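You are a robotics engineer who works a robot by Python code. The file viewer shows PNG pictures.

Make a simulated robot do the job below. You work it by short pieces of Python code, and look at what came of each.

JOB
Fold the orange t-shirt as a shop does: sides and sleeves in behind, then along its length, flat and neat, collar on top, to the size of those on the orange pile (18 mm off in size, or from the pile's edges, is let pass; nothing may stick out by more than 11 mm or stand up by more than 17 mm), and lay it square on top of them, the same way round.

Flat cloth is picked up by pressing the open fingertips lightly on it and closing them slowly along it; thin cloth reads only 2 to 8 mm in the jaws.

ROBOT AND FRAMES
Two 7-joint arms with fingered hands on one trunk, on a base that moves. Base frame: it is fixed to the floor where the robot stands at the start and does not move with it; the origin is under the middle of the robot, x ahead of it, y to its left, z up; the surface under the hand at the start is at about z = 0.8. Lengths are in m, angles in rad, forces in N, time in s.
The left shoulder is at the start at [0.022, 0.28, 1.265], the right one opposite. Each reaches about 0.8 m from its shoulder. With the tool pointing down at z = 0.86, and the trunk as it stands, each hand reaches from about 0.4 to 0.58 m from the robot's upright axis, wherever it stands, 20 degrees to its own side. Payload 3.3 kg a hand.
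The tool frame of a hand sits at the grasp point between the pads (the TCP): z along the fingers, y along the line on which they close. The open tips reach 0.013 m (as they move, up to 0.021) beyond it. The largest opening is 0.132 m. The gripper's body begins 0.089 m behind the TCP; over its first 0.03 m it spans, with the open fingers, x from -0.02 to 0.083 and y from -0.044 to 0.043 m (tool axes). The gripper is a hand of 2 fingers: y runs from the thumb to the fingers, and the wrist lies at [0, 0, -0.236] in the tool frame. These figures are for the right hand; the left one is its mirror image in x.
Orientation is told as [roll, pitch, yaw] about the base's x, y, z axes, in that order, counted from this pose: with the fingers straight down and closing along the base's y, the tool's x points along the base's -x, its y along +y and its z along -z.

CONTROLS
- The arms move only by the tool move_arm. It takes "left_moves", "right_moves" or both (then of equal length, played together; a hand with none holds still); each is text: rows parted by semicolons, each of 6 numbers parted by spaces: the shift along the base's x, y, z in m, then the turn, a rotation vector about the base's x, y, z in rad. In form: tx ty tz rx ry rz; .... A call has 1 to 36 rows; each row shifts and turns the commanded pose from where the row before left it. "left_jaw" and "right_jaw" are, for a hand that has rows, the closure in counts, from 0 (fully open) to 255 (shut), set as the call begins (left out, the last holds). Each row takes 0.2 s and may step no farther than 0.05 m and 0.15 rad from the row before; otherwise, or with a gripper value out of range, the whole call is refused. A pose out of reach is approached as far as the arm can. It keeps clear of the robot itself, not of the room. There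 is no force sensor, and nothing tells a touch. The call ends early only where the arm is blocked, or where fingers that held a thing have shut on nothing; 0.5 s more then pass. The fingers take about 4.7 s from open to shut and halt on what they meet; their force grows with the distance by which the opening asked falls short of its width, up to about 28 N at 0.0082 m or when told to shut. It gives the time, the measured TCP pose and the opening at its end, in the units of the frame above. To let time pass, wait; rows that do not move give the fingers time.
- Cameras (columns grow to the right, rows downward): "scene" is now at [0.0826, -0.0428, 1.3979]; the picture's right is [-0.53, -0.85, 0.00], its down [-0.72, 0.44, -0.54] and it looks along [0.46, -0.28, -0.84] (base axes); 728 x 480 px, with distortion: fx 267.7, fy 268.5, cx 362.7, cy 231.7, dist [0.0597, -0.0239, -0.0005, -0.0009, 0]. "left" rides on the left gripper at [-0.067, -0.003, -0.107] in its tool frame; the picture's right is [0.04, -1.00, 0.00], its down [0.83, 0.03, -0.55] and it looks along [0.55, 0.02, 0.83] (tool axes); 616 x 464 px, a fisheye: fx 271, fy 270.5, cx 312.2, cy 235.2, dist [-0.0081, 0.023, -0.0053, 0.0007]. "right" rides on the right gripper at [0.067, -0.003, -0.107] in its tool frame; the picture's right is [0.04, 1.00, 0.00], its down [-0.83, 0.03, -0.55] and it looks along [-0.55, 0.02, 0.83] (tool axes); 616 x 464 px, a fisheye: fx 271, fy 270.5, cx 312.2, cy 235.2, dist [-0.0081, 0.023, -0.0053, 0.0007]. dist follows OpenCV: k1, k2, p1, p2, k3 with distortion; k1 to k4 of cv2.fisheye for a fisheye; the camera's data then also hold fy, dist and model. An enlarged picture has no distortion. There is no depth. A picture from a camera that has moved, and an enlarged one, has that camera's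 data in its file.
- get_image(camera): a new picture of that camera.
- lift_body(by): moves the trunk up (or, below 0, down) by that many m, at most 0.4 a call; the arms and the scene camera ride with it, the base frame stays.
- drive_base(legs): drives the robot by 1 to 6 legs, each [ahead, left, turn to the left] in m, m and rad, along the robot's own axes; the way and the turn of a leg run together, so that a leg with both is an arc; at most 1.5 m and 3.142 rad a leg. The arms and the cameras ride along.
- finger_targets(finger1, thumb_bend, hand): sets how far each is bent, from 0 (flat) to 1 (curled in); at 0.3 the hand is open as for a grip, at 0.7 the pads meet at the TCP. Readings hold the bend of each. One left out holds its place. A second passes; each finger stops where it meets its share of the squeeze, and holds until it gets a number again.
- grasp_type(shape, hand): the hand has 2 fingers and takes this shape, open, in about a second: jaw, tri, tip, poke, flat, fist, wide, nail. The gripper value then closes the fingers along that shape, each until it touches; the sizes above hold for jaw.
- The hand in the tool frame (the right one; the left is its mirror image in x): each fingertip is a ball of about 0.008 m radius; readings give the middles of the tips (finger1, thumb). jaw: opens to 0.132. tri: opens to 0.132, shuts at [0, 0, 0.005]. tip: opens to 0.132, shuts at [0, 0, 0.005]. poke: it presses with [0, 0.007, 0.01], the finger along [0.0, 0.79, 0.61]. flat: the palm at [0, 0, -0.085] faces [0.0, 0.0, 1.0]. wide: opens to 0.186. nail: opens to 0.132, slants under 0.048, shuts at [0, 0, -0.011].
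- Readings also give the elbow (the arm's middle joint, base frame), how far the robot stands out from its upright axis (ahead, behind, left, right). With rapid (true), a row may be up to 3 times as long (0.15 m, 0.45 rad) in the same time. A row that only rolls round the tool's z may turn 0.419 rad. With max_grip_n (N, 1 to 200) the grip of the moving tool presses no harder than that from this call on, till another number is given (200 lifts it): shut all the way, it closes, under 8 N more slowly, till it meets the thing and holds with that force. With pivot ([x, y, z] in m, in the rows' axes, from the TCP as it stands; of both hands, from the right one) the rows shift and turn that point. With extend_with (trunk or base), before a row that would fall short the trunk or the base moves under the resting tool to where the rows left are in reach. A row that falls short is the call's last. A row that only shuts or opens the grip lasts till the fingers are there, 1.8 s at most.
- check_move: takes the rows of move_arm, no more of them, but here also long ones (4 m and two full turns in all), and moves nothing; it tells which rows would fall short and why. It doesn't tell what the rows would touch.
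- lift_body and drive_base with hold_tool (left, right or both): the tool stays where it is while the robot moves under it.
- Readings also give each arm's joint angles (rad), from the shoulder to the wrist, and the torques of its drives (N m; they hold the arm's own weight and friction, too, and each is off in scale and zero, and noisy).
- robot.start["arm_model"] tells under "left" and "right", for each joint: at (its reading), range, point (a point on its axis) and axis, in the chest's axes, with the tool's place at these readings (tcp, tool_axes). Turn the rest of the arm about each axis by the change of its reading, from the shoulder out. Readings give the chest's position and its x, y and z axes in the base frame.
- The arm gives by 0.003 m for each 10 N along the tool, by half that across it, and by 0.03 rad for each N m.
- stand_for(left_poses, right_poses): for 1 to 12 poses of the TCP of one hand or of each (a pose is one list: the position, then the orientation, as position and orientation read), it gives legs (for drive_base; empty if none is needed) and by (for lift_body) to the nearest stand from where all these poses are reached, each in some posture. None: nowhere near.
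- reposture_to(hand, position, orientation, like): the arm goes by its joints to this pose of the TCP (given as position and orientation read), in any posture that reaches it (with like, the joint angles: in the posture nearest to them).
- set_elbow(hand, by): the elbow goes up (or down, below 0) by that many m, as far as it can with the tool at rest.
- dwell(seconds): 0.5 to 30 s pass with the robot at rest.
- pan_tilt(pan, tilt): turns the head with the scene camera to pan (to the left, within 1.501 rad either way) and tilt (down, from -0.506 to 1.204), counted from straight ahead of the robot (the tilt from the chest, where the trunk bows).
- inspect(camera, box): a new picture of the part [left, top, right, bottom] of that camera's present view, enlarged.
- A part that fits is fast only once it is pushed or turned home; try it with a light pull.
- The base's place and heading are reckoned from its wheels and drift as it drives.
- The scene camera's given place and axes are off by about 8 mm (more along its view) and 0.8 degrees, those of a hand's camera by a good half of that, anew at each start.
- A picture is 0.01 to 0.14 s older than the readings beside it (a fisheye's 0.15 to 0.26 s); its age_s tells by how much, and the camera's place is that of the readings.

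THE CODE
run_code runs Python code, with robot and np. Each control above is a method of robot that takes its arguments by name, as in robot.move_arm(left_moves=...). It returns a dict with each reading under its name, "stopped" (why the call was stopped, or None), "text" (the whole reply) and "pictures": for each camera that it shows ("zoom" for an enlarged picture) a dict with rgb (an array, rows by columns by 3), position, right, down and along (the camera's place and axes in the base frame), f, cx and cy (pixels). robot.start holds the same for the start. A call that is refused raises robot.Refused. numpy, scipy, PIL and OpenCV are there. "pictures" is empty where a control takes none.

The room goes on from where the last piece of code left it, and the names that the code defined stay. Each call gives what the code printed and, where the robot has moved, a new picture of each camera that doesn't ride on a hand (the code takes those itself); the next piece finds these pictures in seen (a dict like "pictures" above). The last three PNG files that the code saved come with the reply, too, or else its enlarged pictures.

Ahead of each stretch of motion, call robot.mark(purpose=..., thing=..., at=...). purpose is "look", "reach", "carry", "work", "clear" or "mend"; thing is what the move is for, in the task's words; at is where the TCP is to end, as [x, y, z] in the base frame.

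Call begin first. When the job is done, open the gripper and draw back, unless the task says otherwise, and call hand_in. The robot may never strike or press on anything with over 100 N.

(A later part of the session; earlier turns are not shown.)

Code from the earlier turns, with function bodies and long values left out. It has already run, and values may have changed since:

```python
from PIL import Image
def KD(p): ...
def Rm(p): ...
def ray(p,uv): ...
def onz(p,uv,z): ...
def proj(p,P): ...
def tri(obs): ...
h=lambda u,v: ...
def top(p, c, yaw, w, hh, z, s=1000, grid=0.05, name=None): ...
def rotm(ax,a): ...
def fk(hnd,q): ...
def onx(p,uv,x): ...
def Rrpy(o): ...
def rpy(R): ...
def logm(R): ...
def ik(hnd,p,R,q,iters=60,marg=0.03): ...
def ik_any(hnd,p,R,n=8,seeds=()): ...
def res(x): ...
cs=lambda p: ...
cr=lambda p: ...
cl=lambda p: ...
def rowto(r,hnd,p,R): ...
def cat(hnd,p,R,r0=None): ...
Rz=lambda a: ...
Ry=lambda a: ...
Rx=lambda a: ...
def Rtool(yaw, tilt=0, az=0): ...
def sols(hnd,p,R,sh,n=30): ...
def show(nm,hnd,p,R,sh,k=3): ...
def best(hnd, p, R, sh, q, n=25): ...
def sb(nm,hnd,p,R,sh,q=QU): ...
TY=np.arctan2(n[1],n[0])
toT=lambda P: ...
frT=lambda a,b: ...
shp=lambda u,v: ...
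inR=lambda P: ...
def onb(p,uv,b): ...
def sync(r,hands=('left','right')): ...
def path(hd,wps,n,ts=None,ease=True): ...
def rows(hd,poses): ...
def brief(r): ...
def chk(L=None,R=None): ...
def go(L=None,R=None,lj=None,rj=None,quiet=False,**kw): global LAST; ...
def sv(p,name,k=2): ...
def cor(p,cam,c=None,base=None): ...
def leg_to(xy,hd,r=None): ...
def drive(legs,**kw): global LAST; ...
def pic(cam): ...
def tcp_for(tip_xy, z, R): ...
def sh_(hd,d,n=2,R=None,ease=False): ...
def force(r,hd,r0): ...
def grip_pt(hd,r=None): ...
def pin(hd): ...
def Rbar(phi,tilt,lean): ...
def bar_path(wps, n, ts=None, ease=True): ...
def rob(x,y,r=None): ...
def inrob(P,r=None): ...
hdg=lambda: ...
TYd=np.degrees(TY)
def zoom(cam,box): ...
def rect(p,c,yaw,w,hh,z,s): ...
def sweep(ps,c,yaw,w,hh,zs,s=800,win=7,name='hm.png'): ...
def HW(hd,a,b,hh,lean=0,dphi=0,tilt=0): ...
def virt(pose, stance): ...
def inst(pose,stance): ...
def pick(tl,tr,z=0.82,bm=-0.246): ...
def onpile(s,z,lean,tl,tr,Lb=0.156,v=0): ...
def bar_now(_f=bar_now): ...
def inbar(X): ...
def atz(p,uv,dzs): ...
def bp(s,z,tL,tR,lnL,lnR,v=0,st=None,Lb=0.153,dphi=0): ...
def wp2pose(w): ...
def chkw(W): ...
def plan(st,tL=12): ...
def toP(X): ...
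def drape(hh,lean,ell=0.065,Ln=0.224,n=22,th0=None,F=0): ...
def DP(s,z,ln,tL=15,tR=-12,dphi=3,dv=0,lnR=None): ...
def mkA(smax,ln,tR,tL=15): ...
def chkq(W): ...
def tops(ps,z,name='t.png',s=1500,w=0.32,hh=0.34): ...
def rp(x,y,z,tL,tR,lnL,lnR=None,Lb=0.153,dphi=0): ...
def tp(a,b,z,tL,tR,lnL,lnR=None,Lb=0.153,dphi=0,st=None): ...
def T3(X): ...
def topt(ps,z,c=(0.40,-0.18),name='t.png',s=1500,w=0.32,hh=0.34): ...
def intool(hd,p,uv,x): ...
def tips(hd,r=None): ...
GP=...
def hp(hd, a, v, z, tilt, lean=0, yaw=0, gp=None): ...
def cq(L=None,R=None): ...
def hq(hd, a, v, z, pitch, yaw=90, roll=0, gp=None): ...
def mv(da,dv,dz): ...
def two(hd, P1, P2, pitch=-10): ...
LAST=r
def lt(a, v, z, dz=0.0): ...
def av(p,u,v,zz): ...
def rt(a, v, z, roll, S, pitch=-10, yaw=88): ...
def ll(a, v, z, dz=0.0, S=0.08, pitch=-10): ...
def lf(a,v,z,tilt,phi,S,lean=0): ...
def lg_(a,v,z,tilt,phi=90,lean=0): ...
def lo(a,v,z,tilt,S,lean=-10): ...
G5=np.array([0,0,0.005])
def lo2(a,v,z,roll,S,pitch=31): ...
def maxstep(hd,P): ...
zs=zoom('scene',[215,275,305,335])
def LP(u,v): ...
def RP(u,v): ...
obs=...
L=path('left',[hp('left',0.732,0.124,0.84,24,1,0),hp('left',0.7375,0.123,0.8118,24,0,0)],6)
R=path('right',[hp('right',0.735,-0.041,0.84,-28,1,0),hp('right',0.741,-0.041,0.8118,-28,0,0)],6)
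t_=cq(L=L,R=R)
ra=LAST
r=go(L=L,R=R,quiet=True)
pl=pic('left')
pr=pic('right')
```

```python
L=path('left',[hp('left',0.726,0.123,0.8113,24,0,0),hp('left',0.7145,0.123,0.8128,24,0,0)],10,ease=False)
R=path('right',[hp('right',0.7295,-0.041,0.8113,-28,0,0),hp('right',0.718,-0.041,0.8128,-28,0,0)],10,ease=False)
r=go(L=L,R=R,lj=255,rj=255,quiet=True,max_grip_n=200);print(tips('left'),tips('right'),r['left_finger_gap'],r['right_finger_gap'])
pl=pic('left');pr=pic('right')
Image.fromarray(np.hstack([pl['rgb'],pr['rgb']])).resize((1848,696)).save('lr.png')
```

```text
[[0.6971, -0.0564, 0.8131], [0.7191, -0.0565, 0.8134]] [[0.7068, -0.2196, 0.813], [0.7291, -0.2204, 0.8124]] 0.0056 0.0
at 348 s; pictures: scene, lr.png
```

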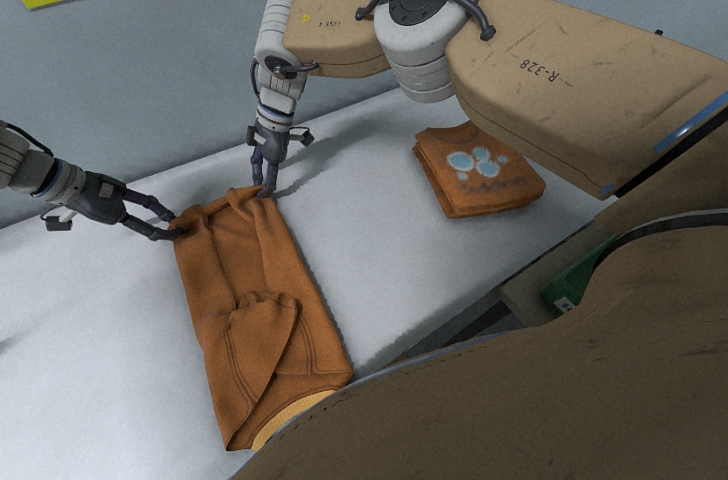

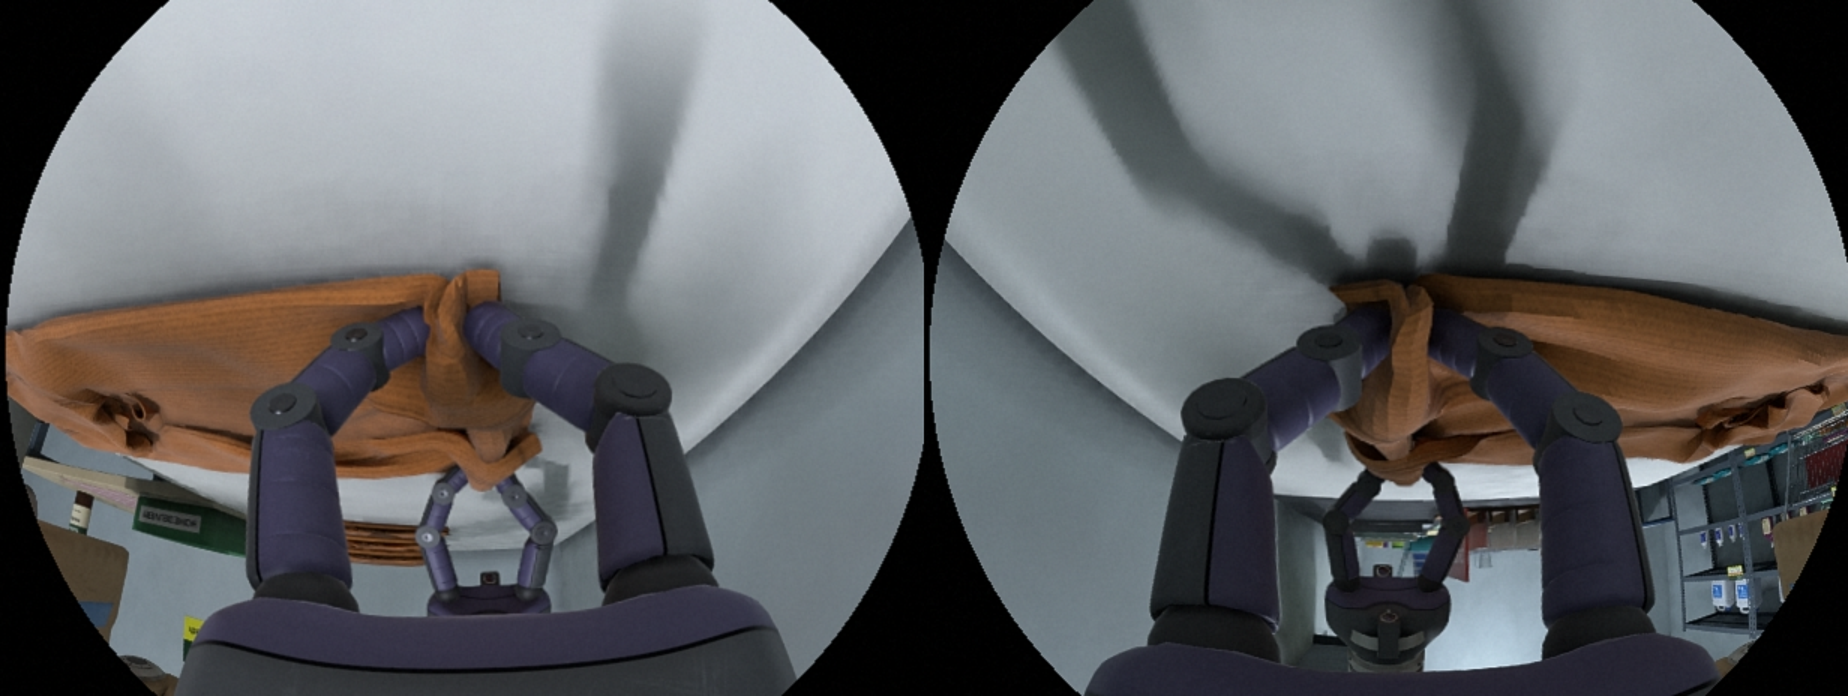

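```python
for hd in ('left','right'): GP[hd]=grip_pt(hd);print(GP[hd],T3(pin(hd)))
b0=bar_now();print(np.round(b0,3),TYd)
Lb=b0[4]
W1=[tp(0.703,-0.138,0.86,24,-28,8,Lb=Lb,dphi=2.5),tp(0.675,-0.134,0.91,24,-26,22,Lb=Lb,dphi=0)]
print(chkq(W1))
st=(-0.078,-0.178,0.6)
W2=[tp(0.395,-0.132,0.875,24,-26,32,Lb=Lb,dphi=-2.5,st=st),tp(0.376,-0.132,0.84,24,-26,42,Lb=Lb,dphi=-3.5,st=st)]
print(chkq(W1+W2))
for a_,z_,ln in [(0.25,0.80,55),(0.29,0.81,55),(0.25,0.80,48)]:
    print(a_,ln,chkq(W1+W2+[tp(a_,-0.132,z_,26,-26,ln,Lb=0.15,st=st)]))
```

```text
[-0.0004  0.0083  0.0047] [ 0.7062 -0.0565  0.8129]
[0.     0.0011 0.0068] [ 0.7169 -0.2202  0.8112]
[   0.6     -0.407    0.812 -109.423    0.164   23.945  -27.934   -1.672
    1.996] -23.18186755398129
every row is in reach
every row is in reach
0.25 55 right hand would fall short: row 5 (row 5: the arm would meet the robot's body; short by 0.005 m and 0.017 rad; the last pose is in reach with the tru
0.29 55 every row is in reach
0.25 48 right hand would fall short: row 5 (row 5: the arm would meet the robot's body; short by 0.037 m and 0.035 rad; another posture of the arm reaches the
at 348 s; pictures: scene
```

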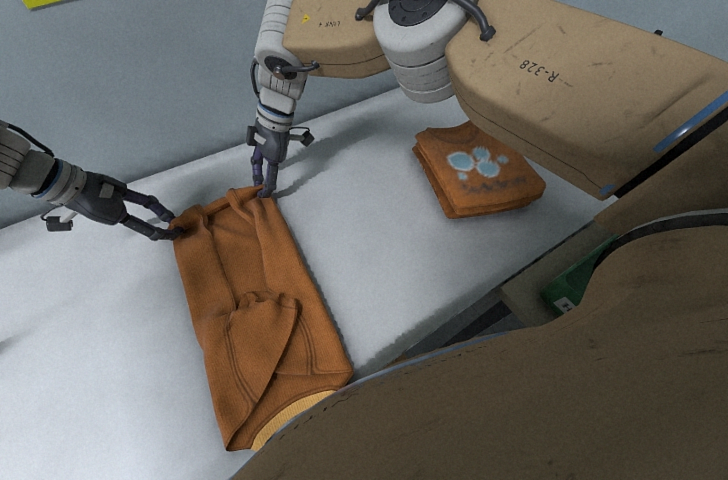

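```python
L,R=bar_path(W1,9)
print(maxstep('left',L),maxstep('right',R))
robot.mark(purpose='work',thing='orange t-shirt, fold along its length',at=[float(x) for x in np.r_[frT(0.376,-0.132),0.84]])
r=go(L=L,R=R,quiet=True);print(r['stopped'],tips('left'),tips('right'),r['left_finger_gap'],r['right_finger_gap'])
pl=pic('left');pr=pic('right')
Image.fromarray(np.hstack([pl['rgb'],pr['rgb']])).resize((1848,696)).save('lr.png')
z=zoom('scene',[90,100,420,470]); sv(z,'z.png',2)
```

```text
[0.014 0.057] [0.015 0.067]
None [[0.6688, -0.0513, 0.9079], [0.6856, -0.0511, 0.9138]] [[0.6655, -0.2172, 0.9088], [0.6832, -0.2167, 0.9146]] 0.0064 0.0
at 351 s; pictures: scene, lr.png, z.png
```

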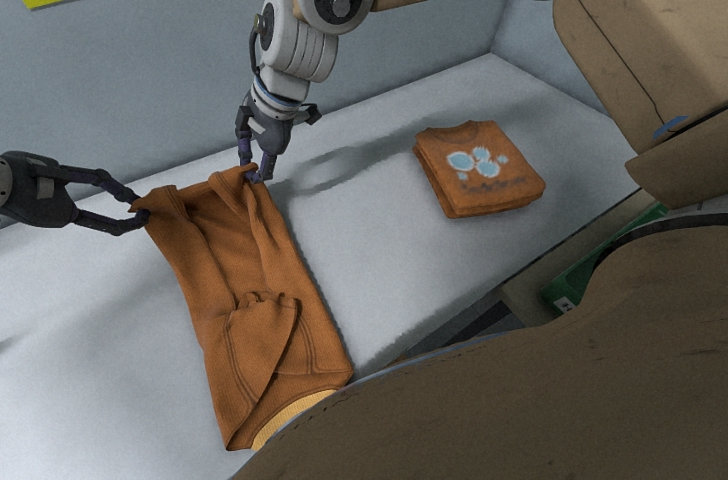

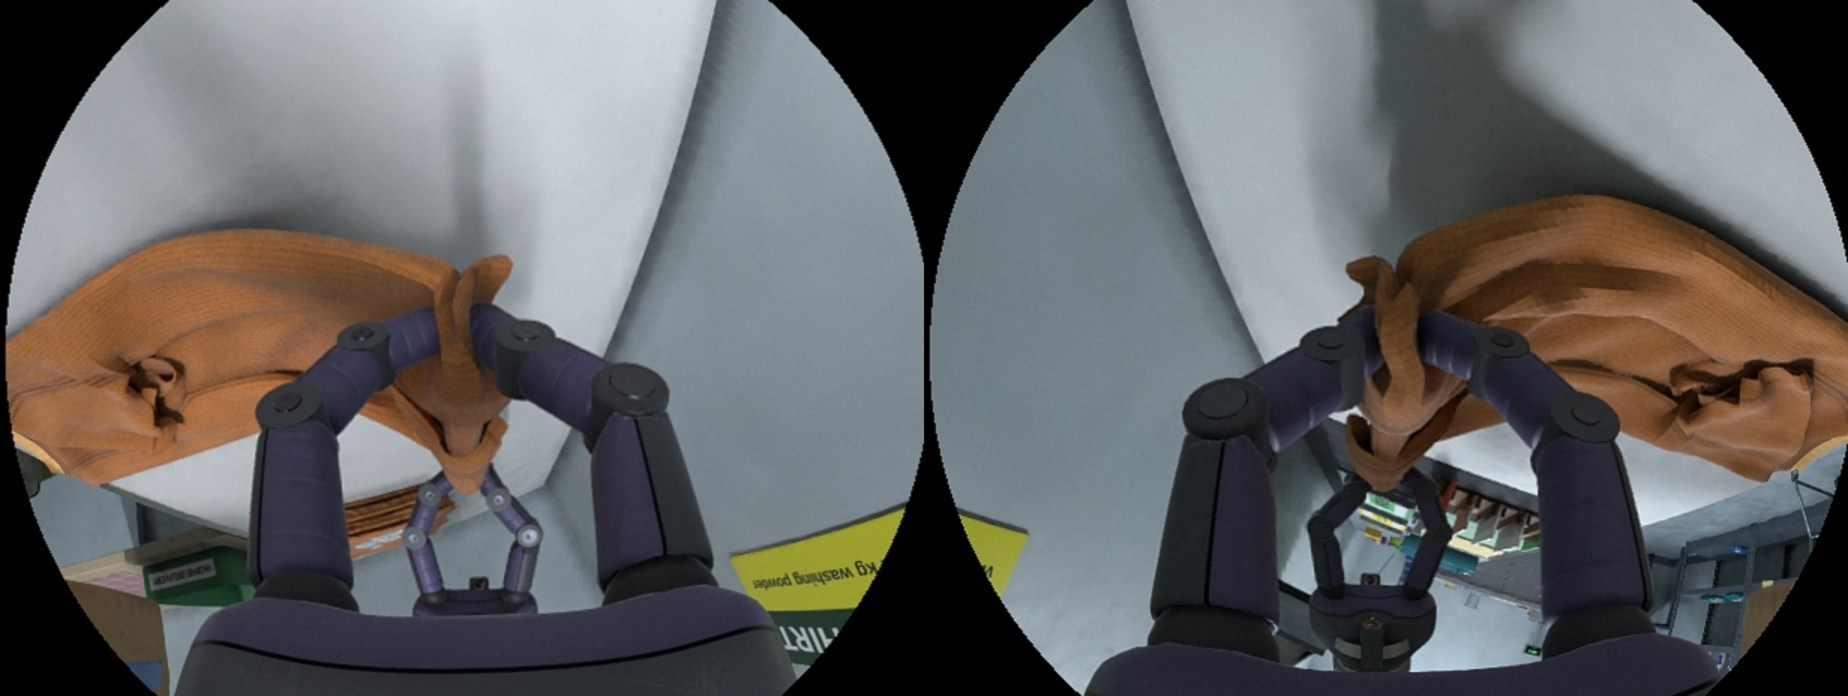

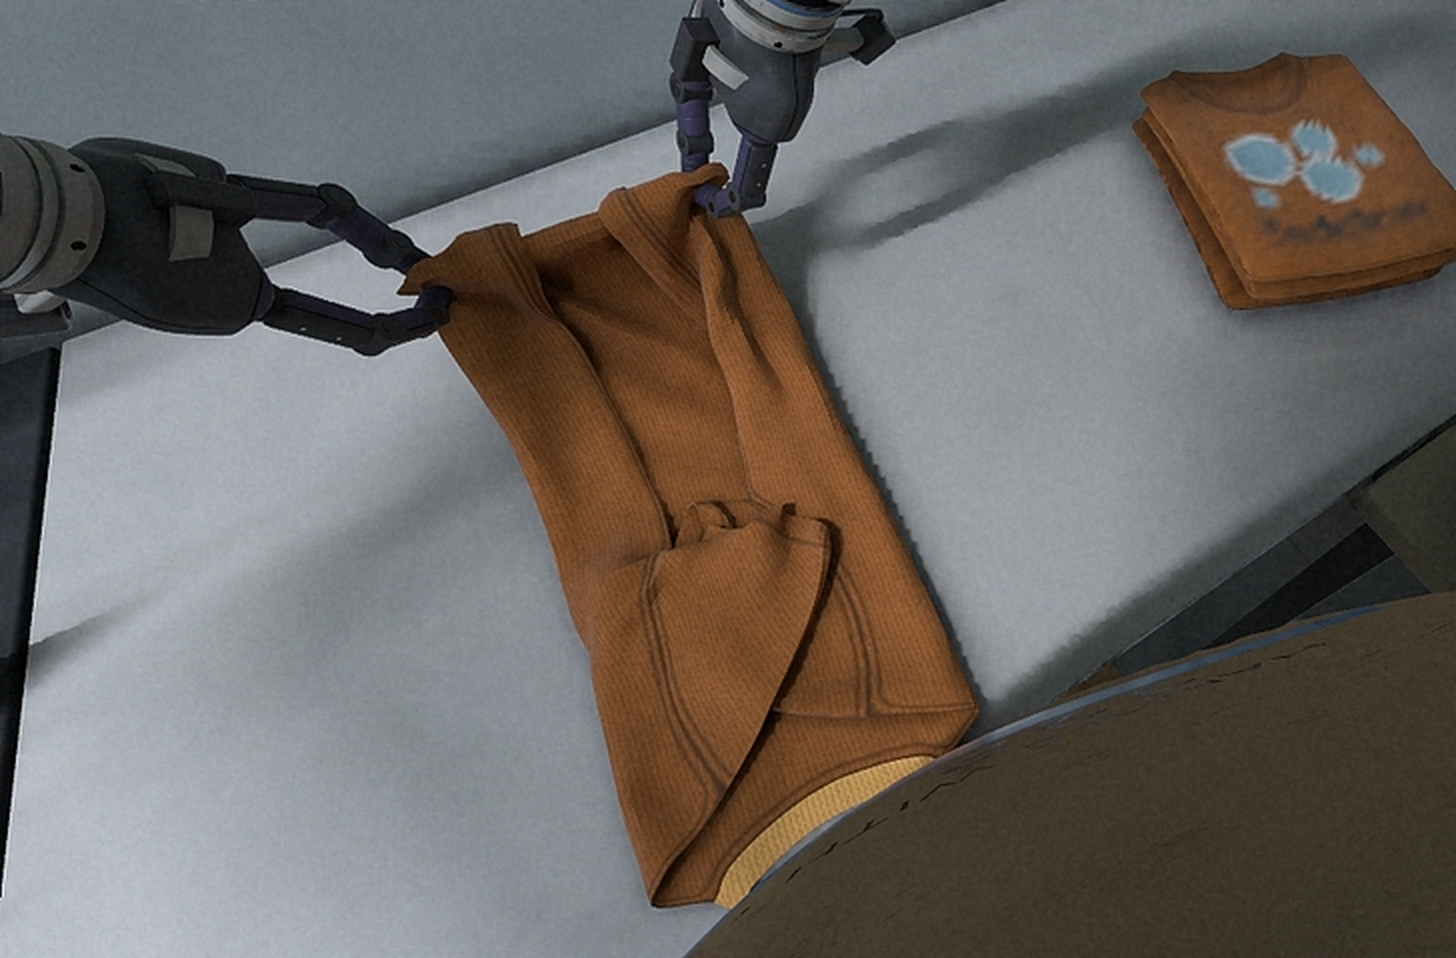

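```python
r=drive([[-0.245,0.0,0.0]])
print(tips('left'),tips('right'))
pl=pic('left');pr=pic('right')
Image.fromarray(np.hstack([pl['rgb'],pr['rgb']])).resize((1848,696)).save('lr.png')
z=zoom('scene',[120,90,380,320]); sv(z,'z.png',2)
top(z,frT(0.43,-0.13),TY,0.36,0.36,0.808,s=3000,grid=0.05,name='t.png')
```

```text
t 353.0 stopped None base [-0.1329, -0.136, -0.39] chest [-0.1266, -0.14, 1.127]
  left [0.3796, -0.2187, 0.9173] T [ 0.435  -0.0516] err [0. 0. 0.] 0.000 gap 0.0064 
     q [1.843, 0.545, -1.716, 1.658, -0.984, 0.049, -0.497] tau [13.93, -1.77, 7.31, -1.79, 0.95, -0.01, -0.02] 
     tips [[0.0003, 0.0155, 0.0033], [-0.0003, -0.0023, 0.004]] [0.66, 0.7]
  right [0.3057, -0.372, 0.9172] T [ 0.4275 -0.2216] err [0. 0. 0.] 0.000 gap 0.0 
     q [1.932, 0.365, -1.868, 1.665, -0.826, 0.028, -0.278] tau [13.48, -0.99, 5.23, -2.09, 0.72, -0.21, -0.09] 
     tips [[-0.0005, 0.0103, 0.0047], [-0.0004, -0.0082, 0.0061]] [0.69, 0.7]
base T [-0.0686 -0.1773] 0.8365135438791843
[[0.4217, -0.0533, 0.9089], [0.4386, -0.053, 0.9146]] [[0.4194, -0.2191, 0.9097], [0.437, -0.2186, 0.9153]]
at 354 s; pictures: scene, lr.png, z.png, t.png
```

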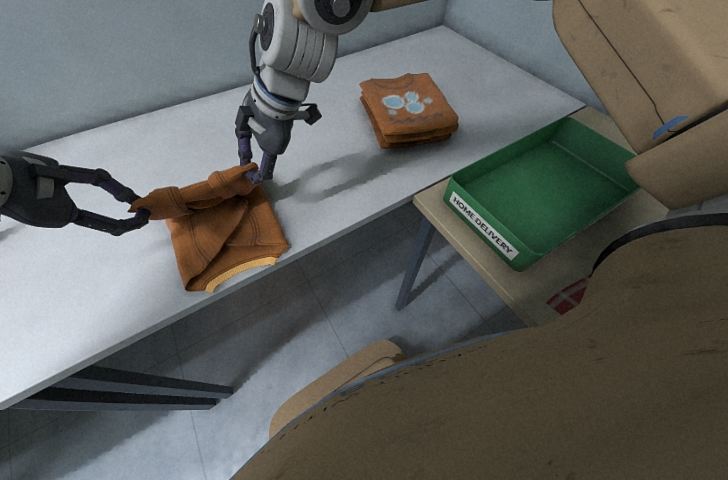

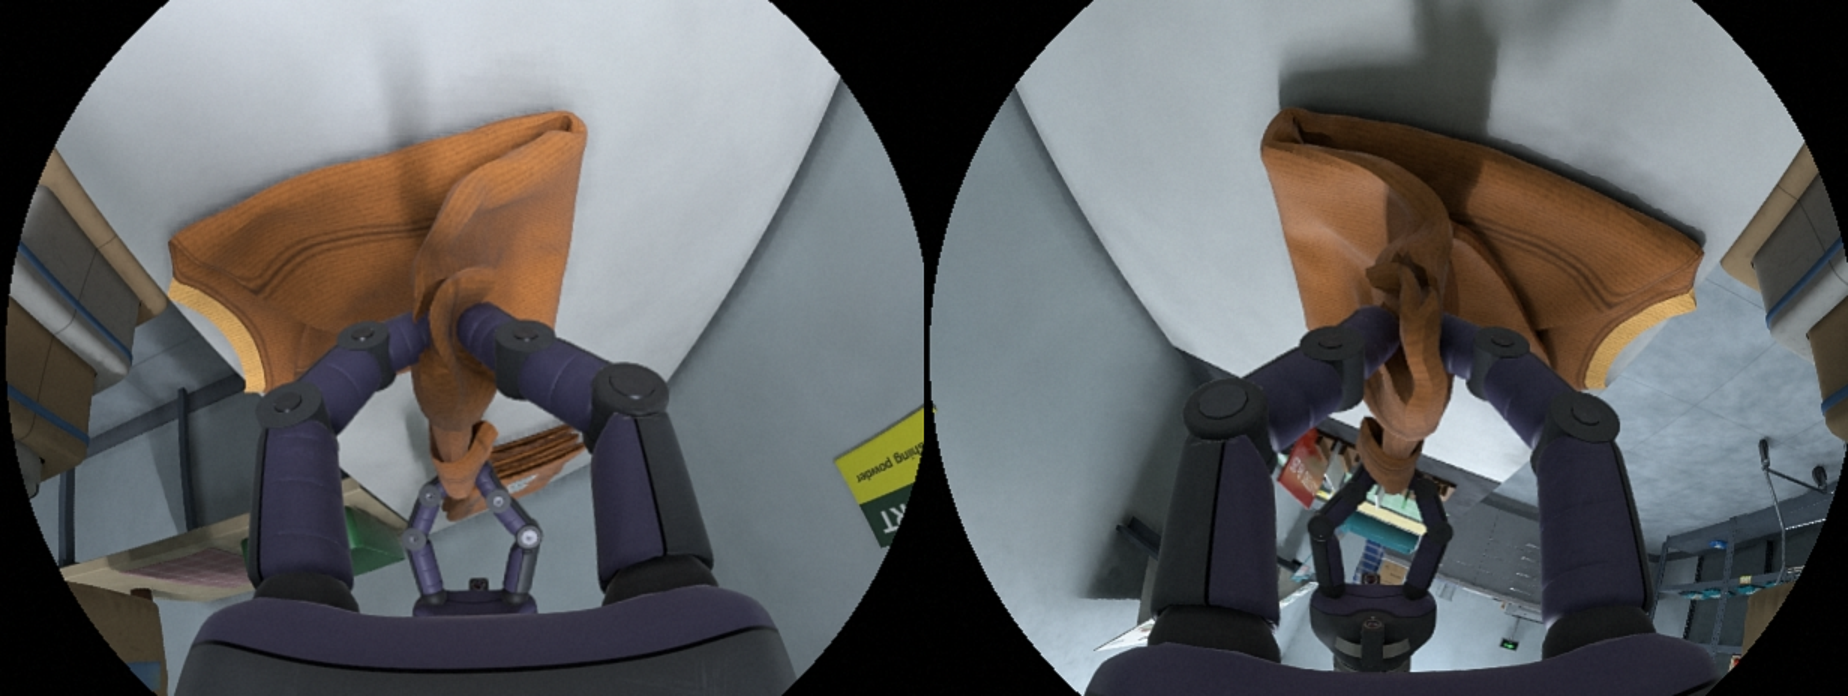

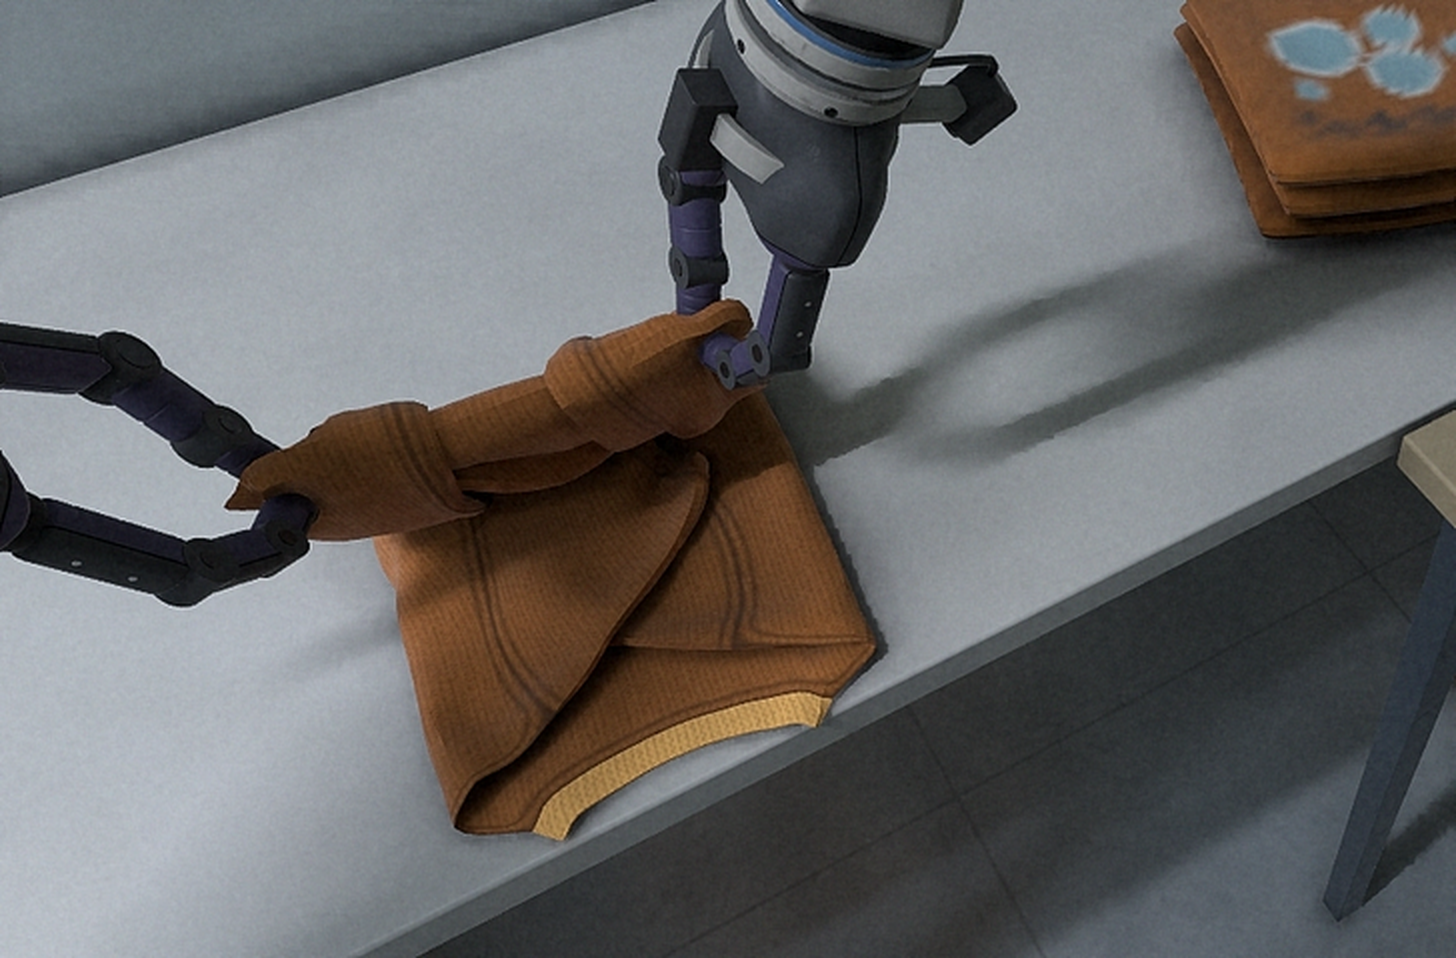

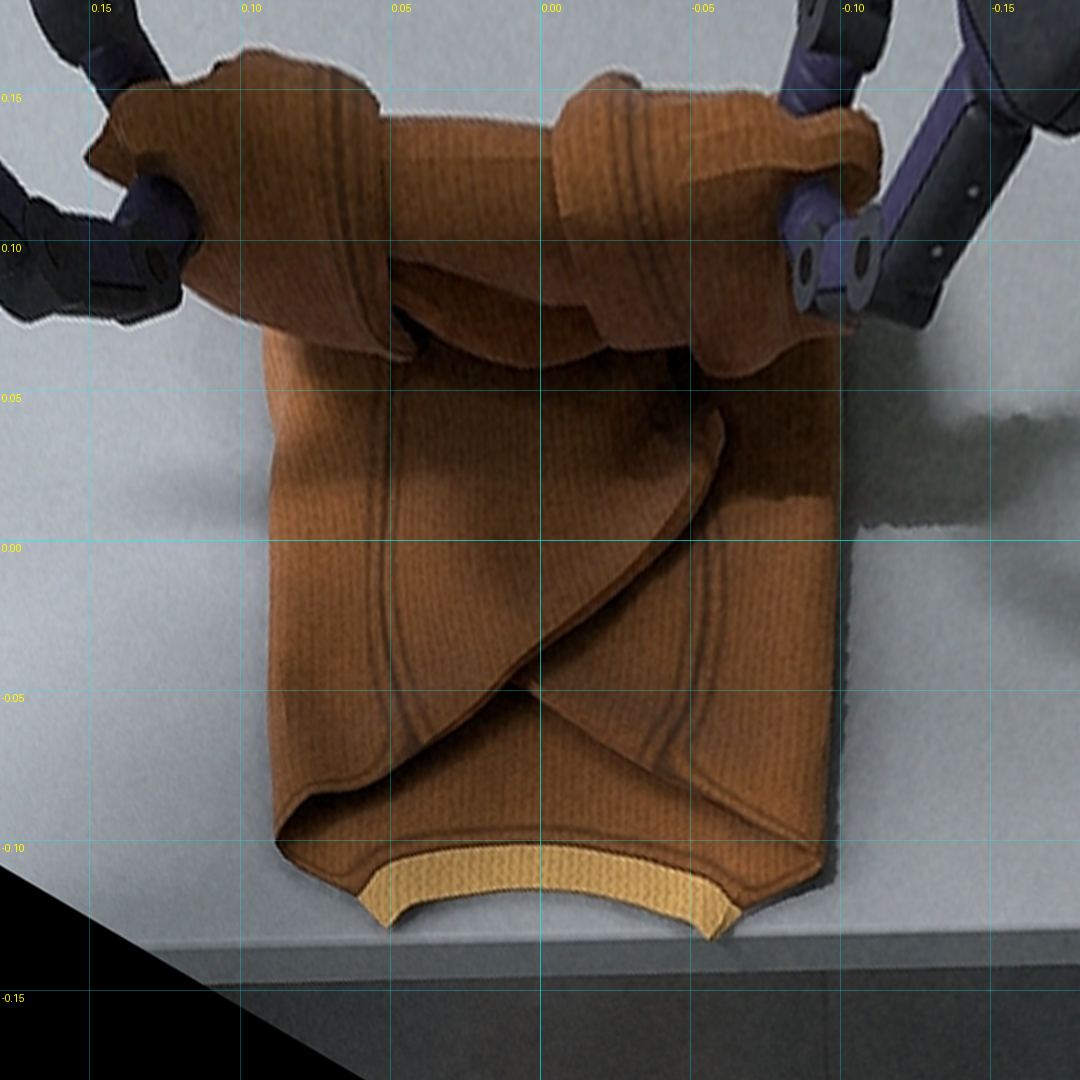

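```python
def hv(p,u,v,zz,off=0):  # coords in the 1.5x side-by-side picture
    t_=T3(np.ravel(onz(p,((u-off+0.5)/1.5-0.5,(v+0.5)/1.5-0.5),zz)));return round(float(t_[0]),4),round(float(t_[1]+0.18),4)
print('L fold',hv(pl,586,128,0.812),'L shoulder',hv(pl,170,243,0.806),'L collar tip',hv(pl,168,297,0.803))
print('R fold',hv(pr,1263,145,0.82,924),hv(pr,1272,118,0.808,924),'R shoulder',hv(pr,1703,255,0.806,924),'R collar tip',hv(pr,1696,309,0.803,924))
for hd in ('left','right'): GP[hd]=grip_pt(hd)
print(np.round(bar_now(),3))
```

```text
L fold (0.55, 0.1309) L shoulder (0.3192, 0.1327) L collar tip (0.2966, 0.0998)
R fold (0.5472, -0.0304) (0.5475, -0.0418) R shoulder (0.3094, -0.0407) R collar tip (0.2882, -0.0043)
[   0.341   -0.294    0.912 -113.856    0.166   23.73   -26.315   22.097
   21.417]
at 354 s; pictures: none, as the robot has not moved
```

```python
Lb=0.165
W2=[tp(0.394,-0.133,0.878,24,-26,30,Lb=Lb,dphi=-2),tp(0.369,-0.132,0.836,24,-26,40,Lb=Lb,dphi=-2.8)]
L,R=bar_path(W2,8);t_=cq(L=L,R=R);print(t_);assert 'short' not in t_
r=go(L=L,R=R,quiet=True);print(r['stopped'],tips('left'),tips('right'))
pl=pic('left');pr=pic('right')
Image.fromarray(np.hstack([pl['rgb'],pr['rgb']])).resize((1848,696)).save('lr.png')
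z=zoom('scene',[130,150,340,320]); sv(z,'z.png',2)
top(z,frT(0.43,-0.13),TY,0.36,0.36,0.815,s=3000,grid=0.05,name='t.png')
```

```text
every row is in reach
None [[0.3671, -0.0494, 0.8304], [0.3816, -0.0502, 0.8417]] [[0.3585, -0.2148, 0.8296], [0.3734, -0.2146, 0.8401]]
at 357 s; pictures: scene, lr.png, z.png, t.png
```

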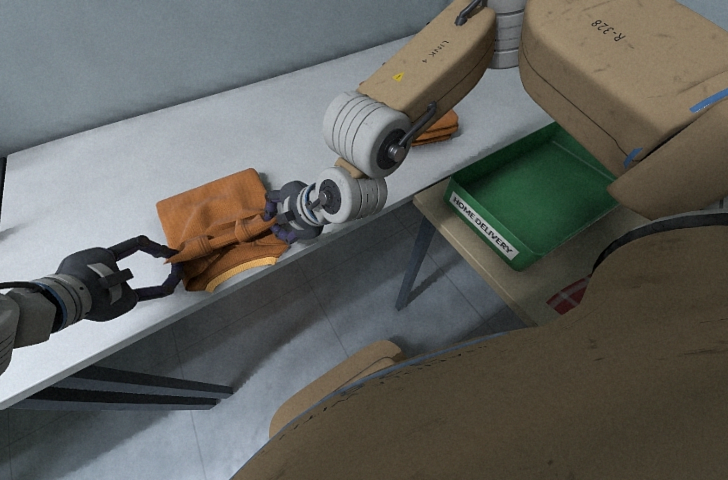

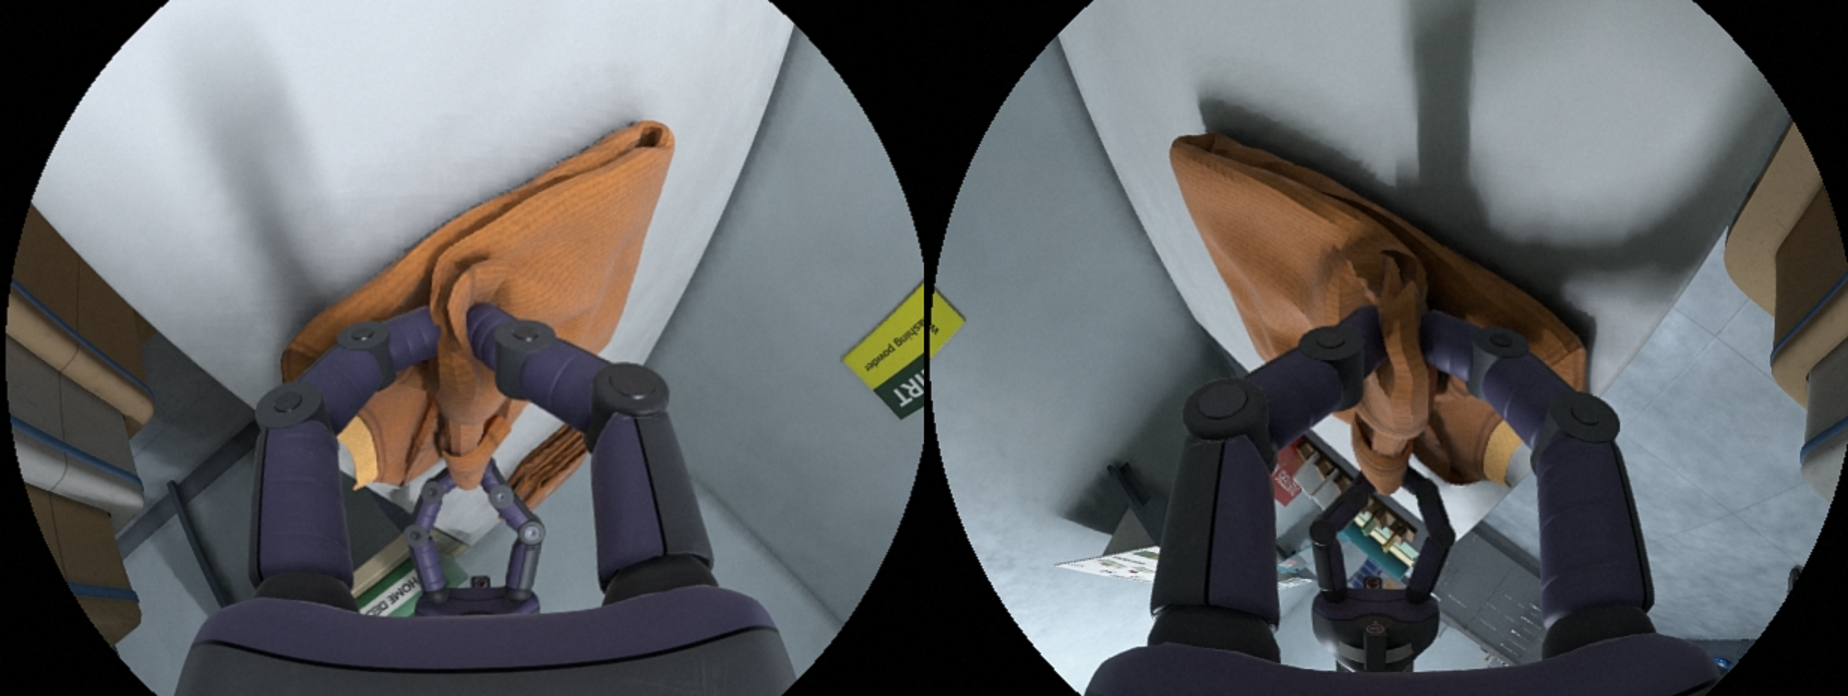

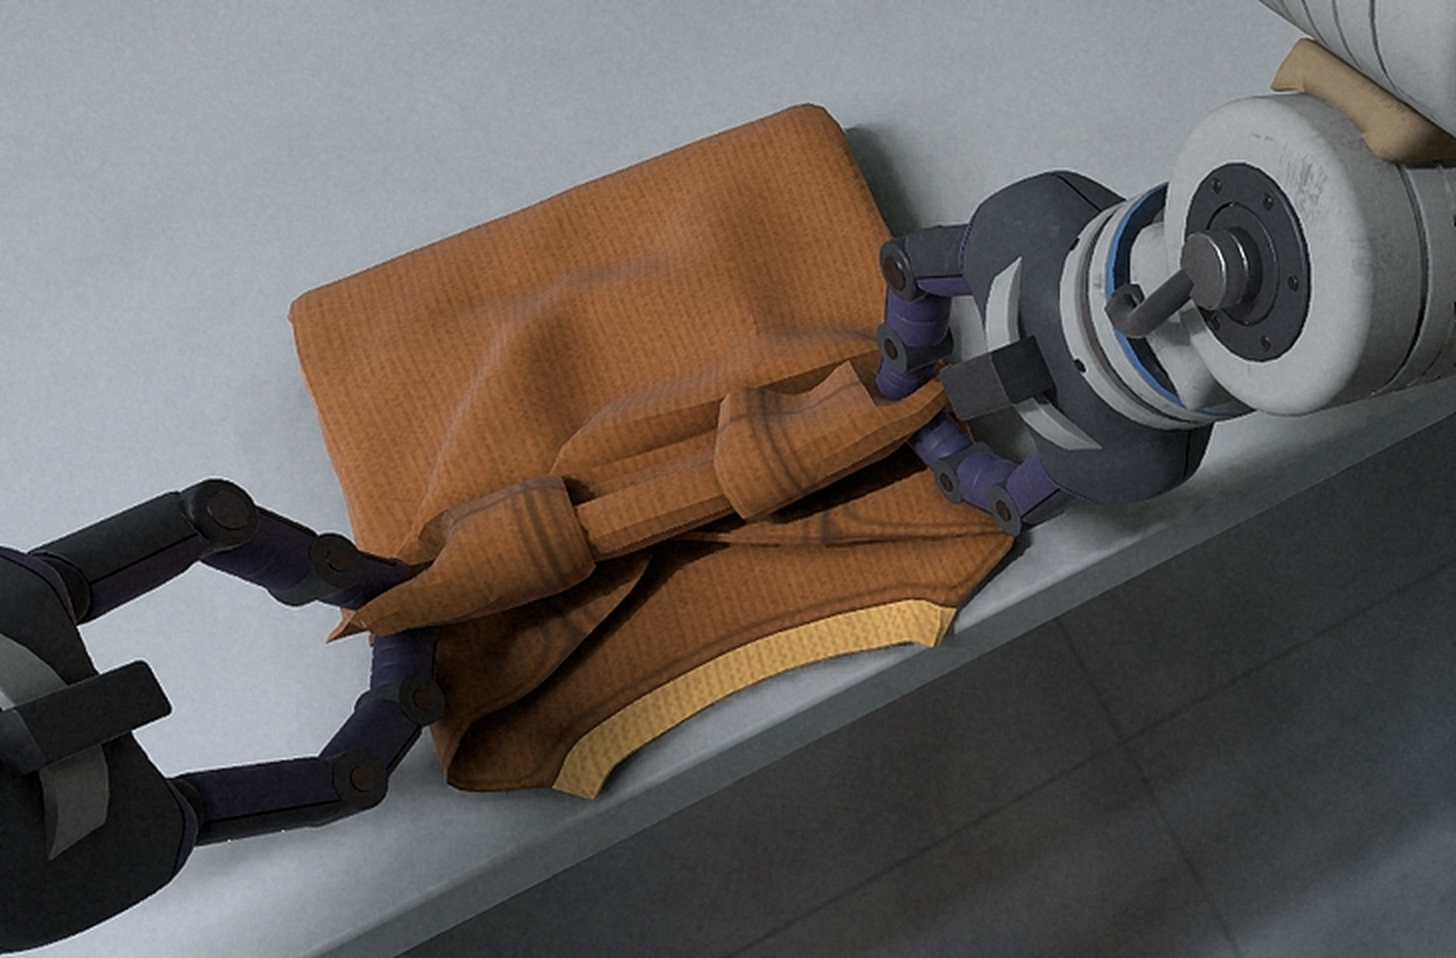

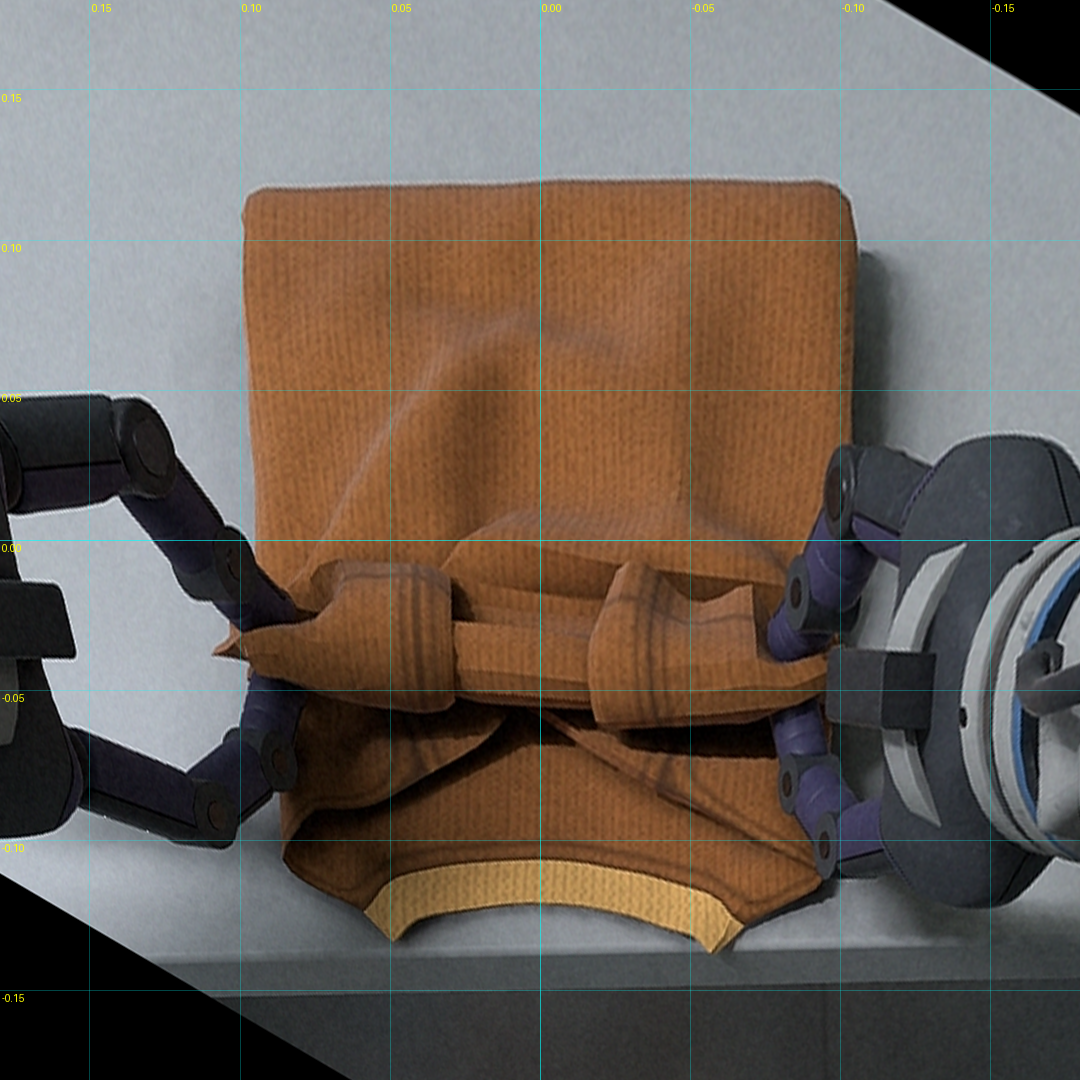

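```python
L,R=bar_path([tp(0.361,-0.132,0.836,24,-26,42,Lb=Lb,dphi=-2.8)],2)
r=go(L=L,R=R,quiet=True)
GP['left']=G5.copy();GP['right']=G5.copy()
L,R=bar_path([tp(0.352,-0.132,0.846,24,-26,44,Lb=Lb,dphi=-2),tp(0.335,-0.132,0.853,24,-26,46,Lb=Lb,dphi=-1)],5)
t_=cq(L=L,R=R);print(t_);assert 'short' not in t_
r=go(L=L,R=R,lj=160,rj=160,quiet=True);print(r['stopped'],tips('left'),tips('right'))
pl=pic('left');pr=pic('right')
Image.fromarray(np.hstack([pl['rgb'],pr['rgb']])).resize((1848,696)).save('lr.png')
z=zoom('scene',[130,150,340,320]); sv(z,'z.png',2)
```

```text
every row is in reach
None [[0.3144, -0.0488, 0.8288], [0.3601, -0.0496, 0.8764]] [[0.3131, -0.2142, 0.8285], [0.358, -0.2144, 0.8757]]
at 360 s; pictures: scene, lr.png, z.png
```

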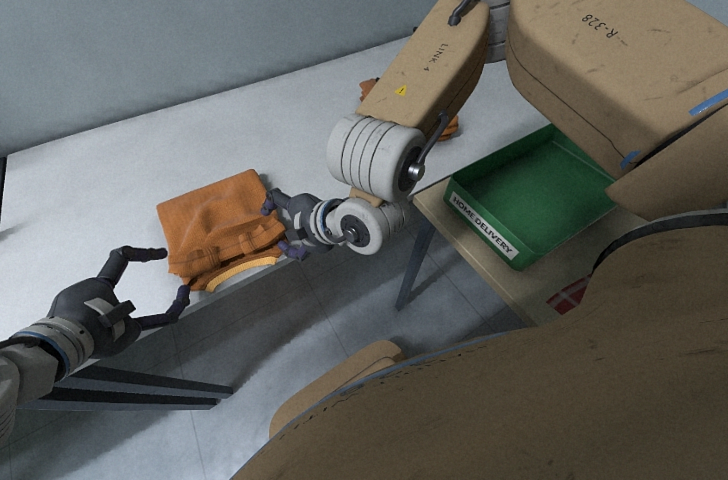

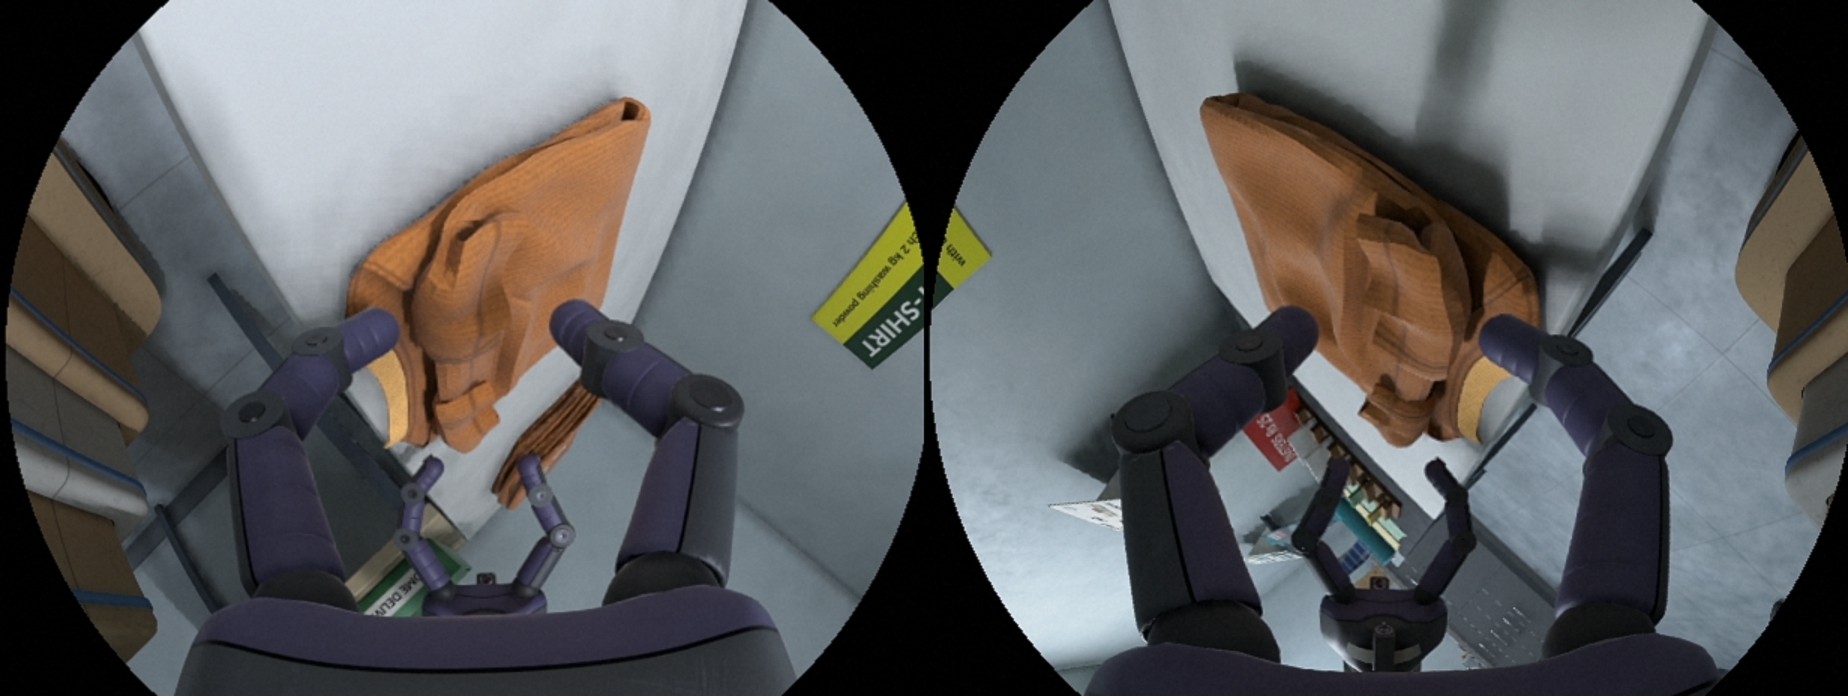

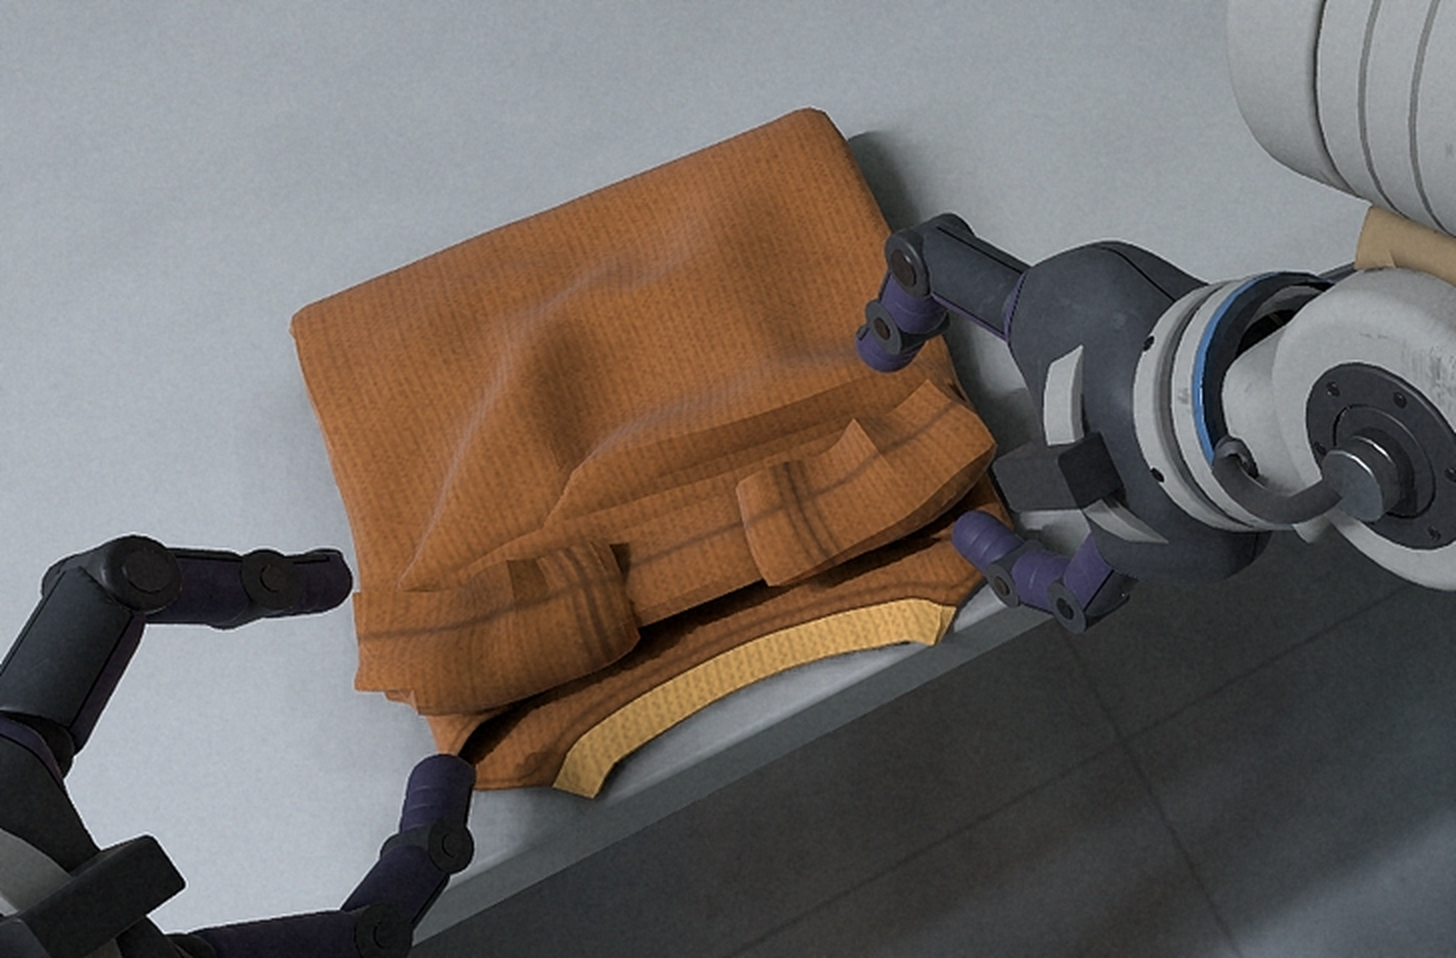

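```python
def LQ(u,v,off=0): return ((u-off+0.5)/1.5-0.5,(v+0.5)/1.5-0.5)
zl=zoom('left',[250,100,390,260]);zr=zoom('right',[240,100,380,260])
Image.fromarray(np.hstack([zl['rgb'],zr['rgb']])).resize((1848,924)).save('lr.png')
obs={'R corner':[(z,h(928,380)),(pr,LQ(1357,215,924))],'R kink':[(z,h(855,420)),(pr,LQ(1372,285,924))],'L corner':[(z,h(355,592)),(pl,LQ(505,210))]}
for k,o in obs.items():
    X,e=tri(o);t_=T3(X);print(k,round(t_[0],4),round(t_[1]+0.18,4),round(t_[2],4),e)
top(z,frT(0.43,-0.13),TY,0.3,0.32,0.83,s=3500,grid=0.05,name='t.png')
```

```text
R corner 0.3799 -0.0418 0.8303 [0.0005, 0.0005]
R kink 0.3698 -0.0147 0.8351 [0.0018, 0.0018]
L corner 0.3854 0.1393 0.8318 [0.0045, 0.0045]
at 360 s; pictures: lr.png, t.png
```

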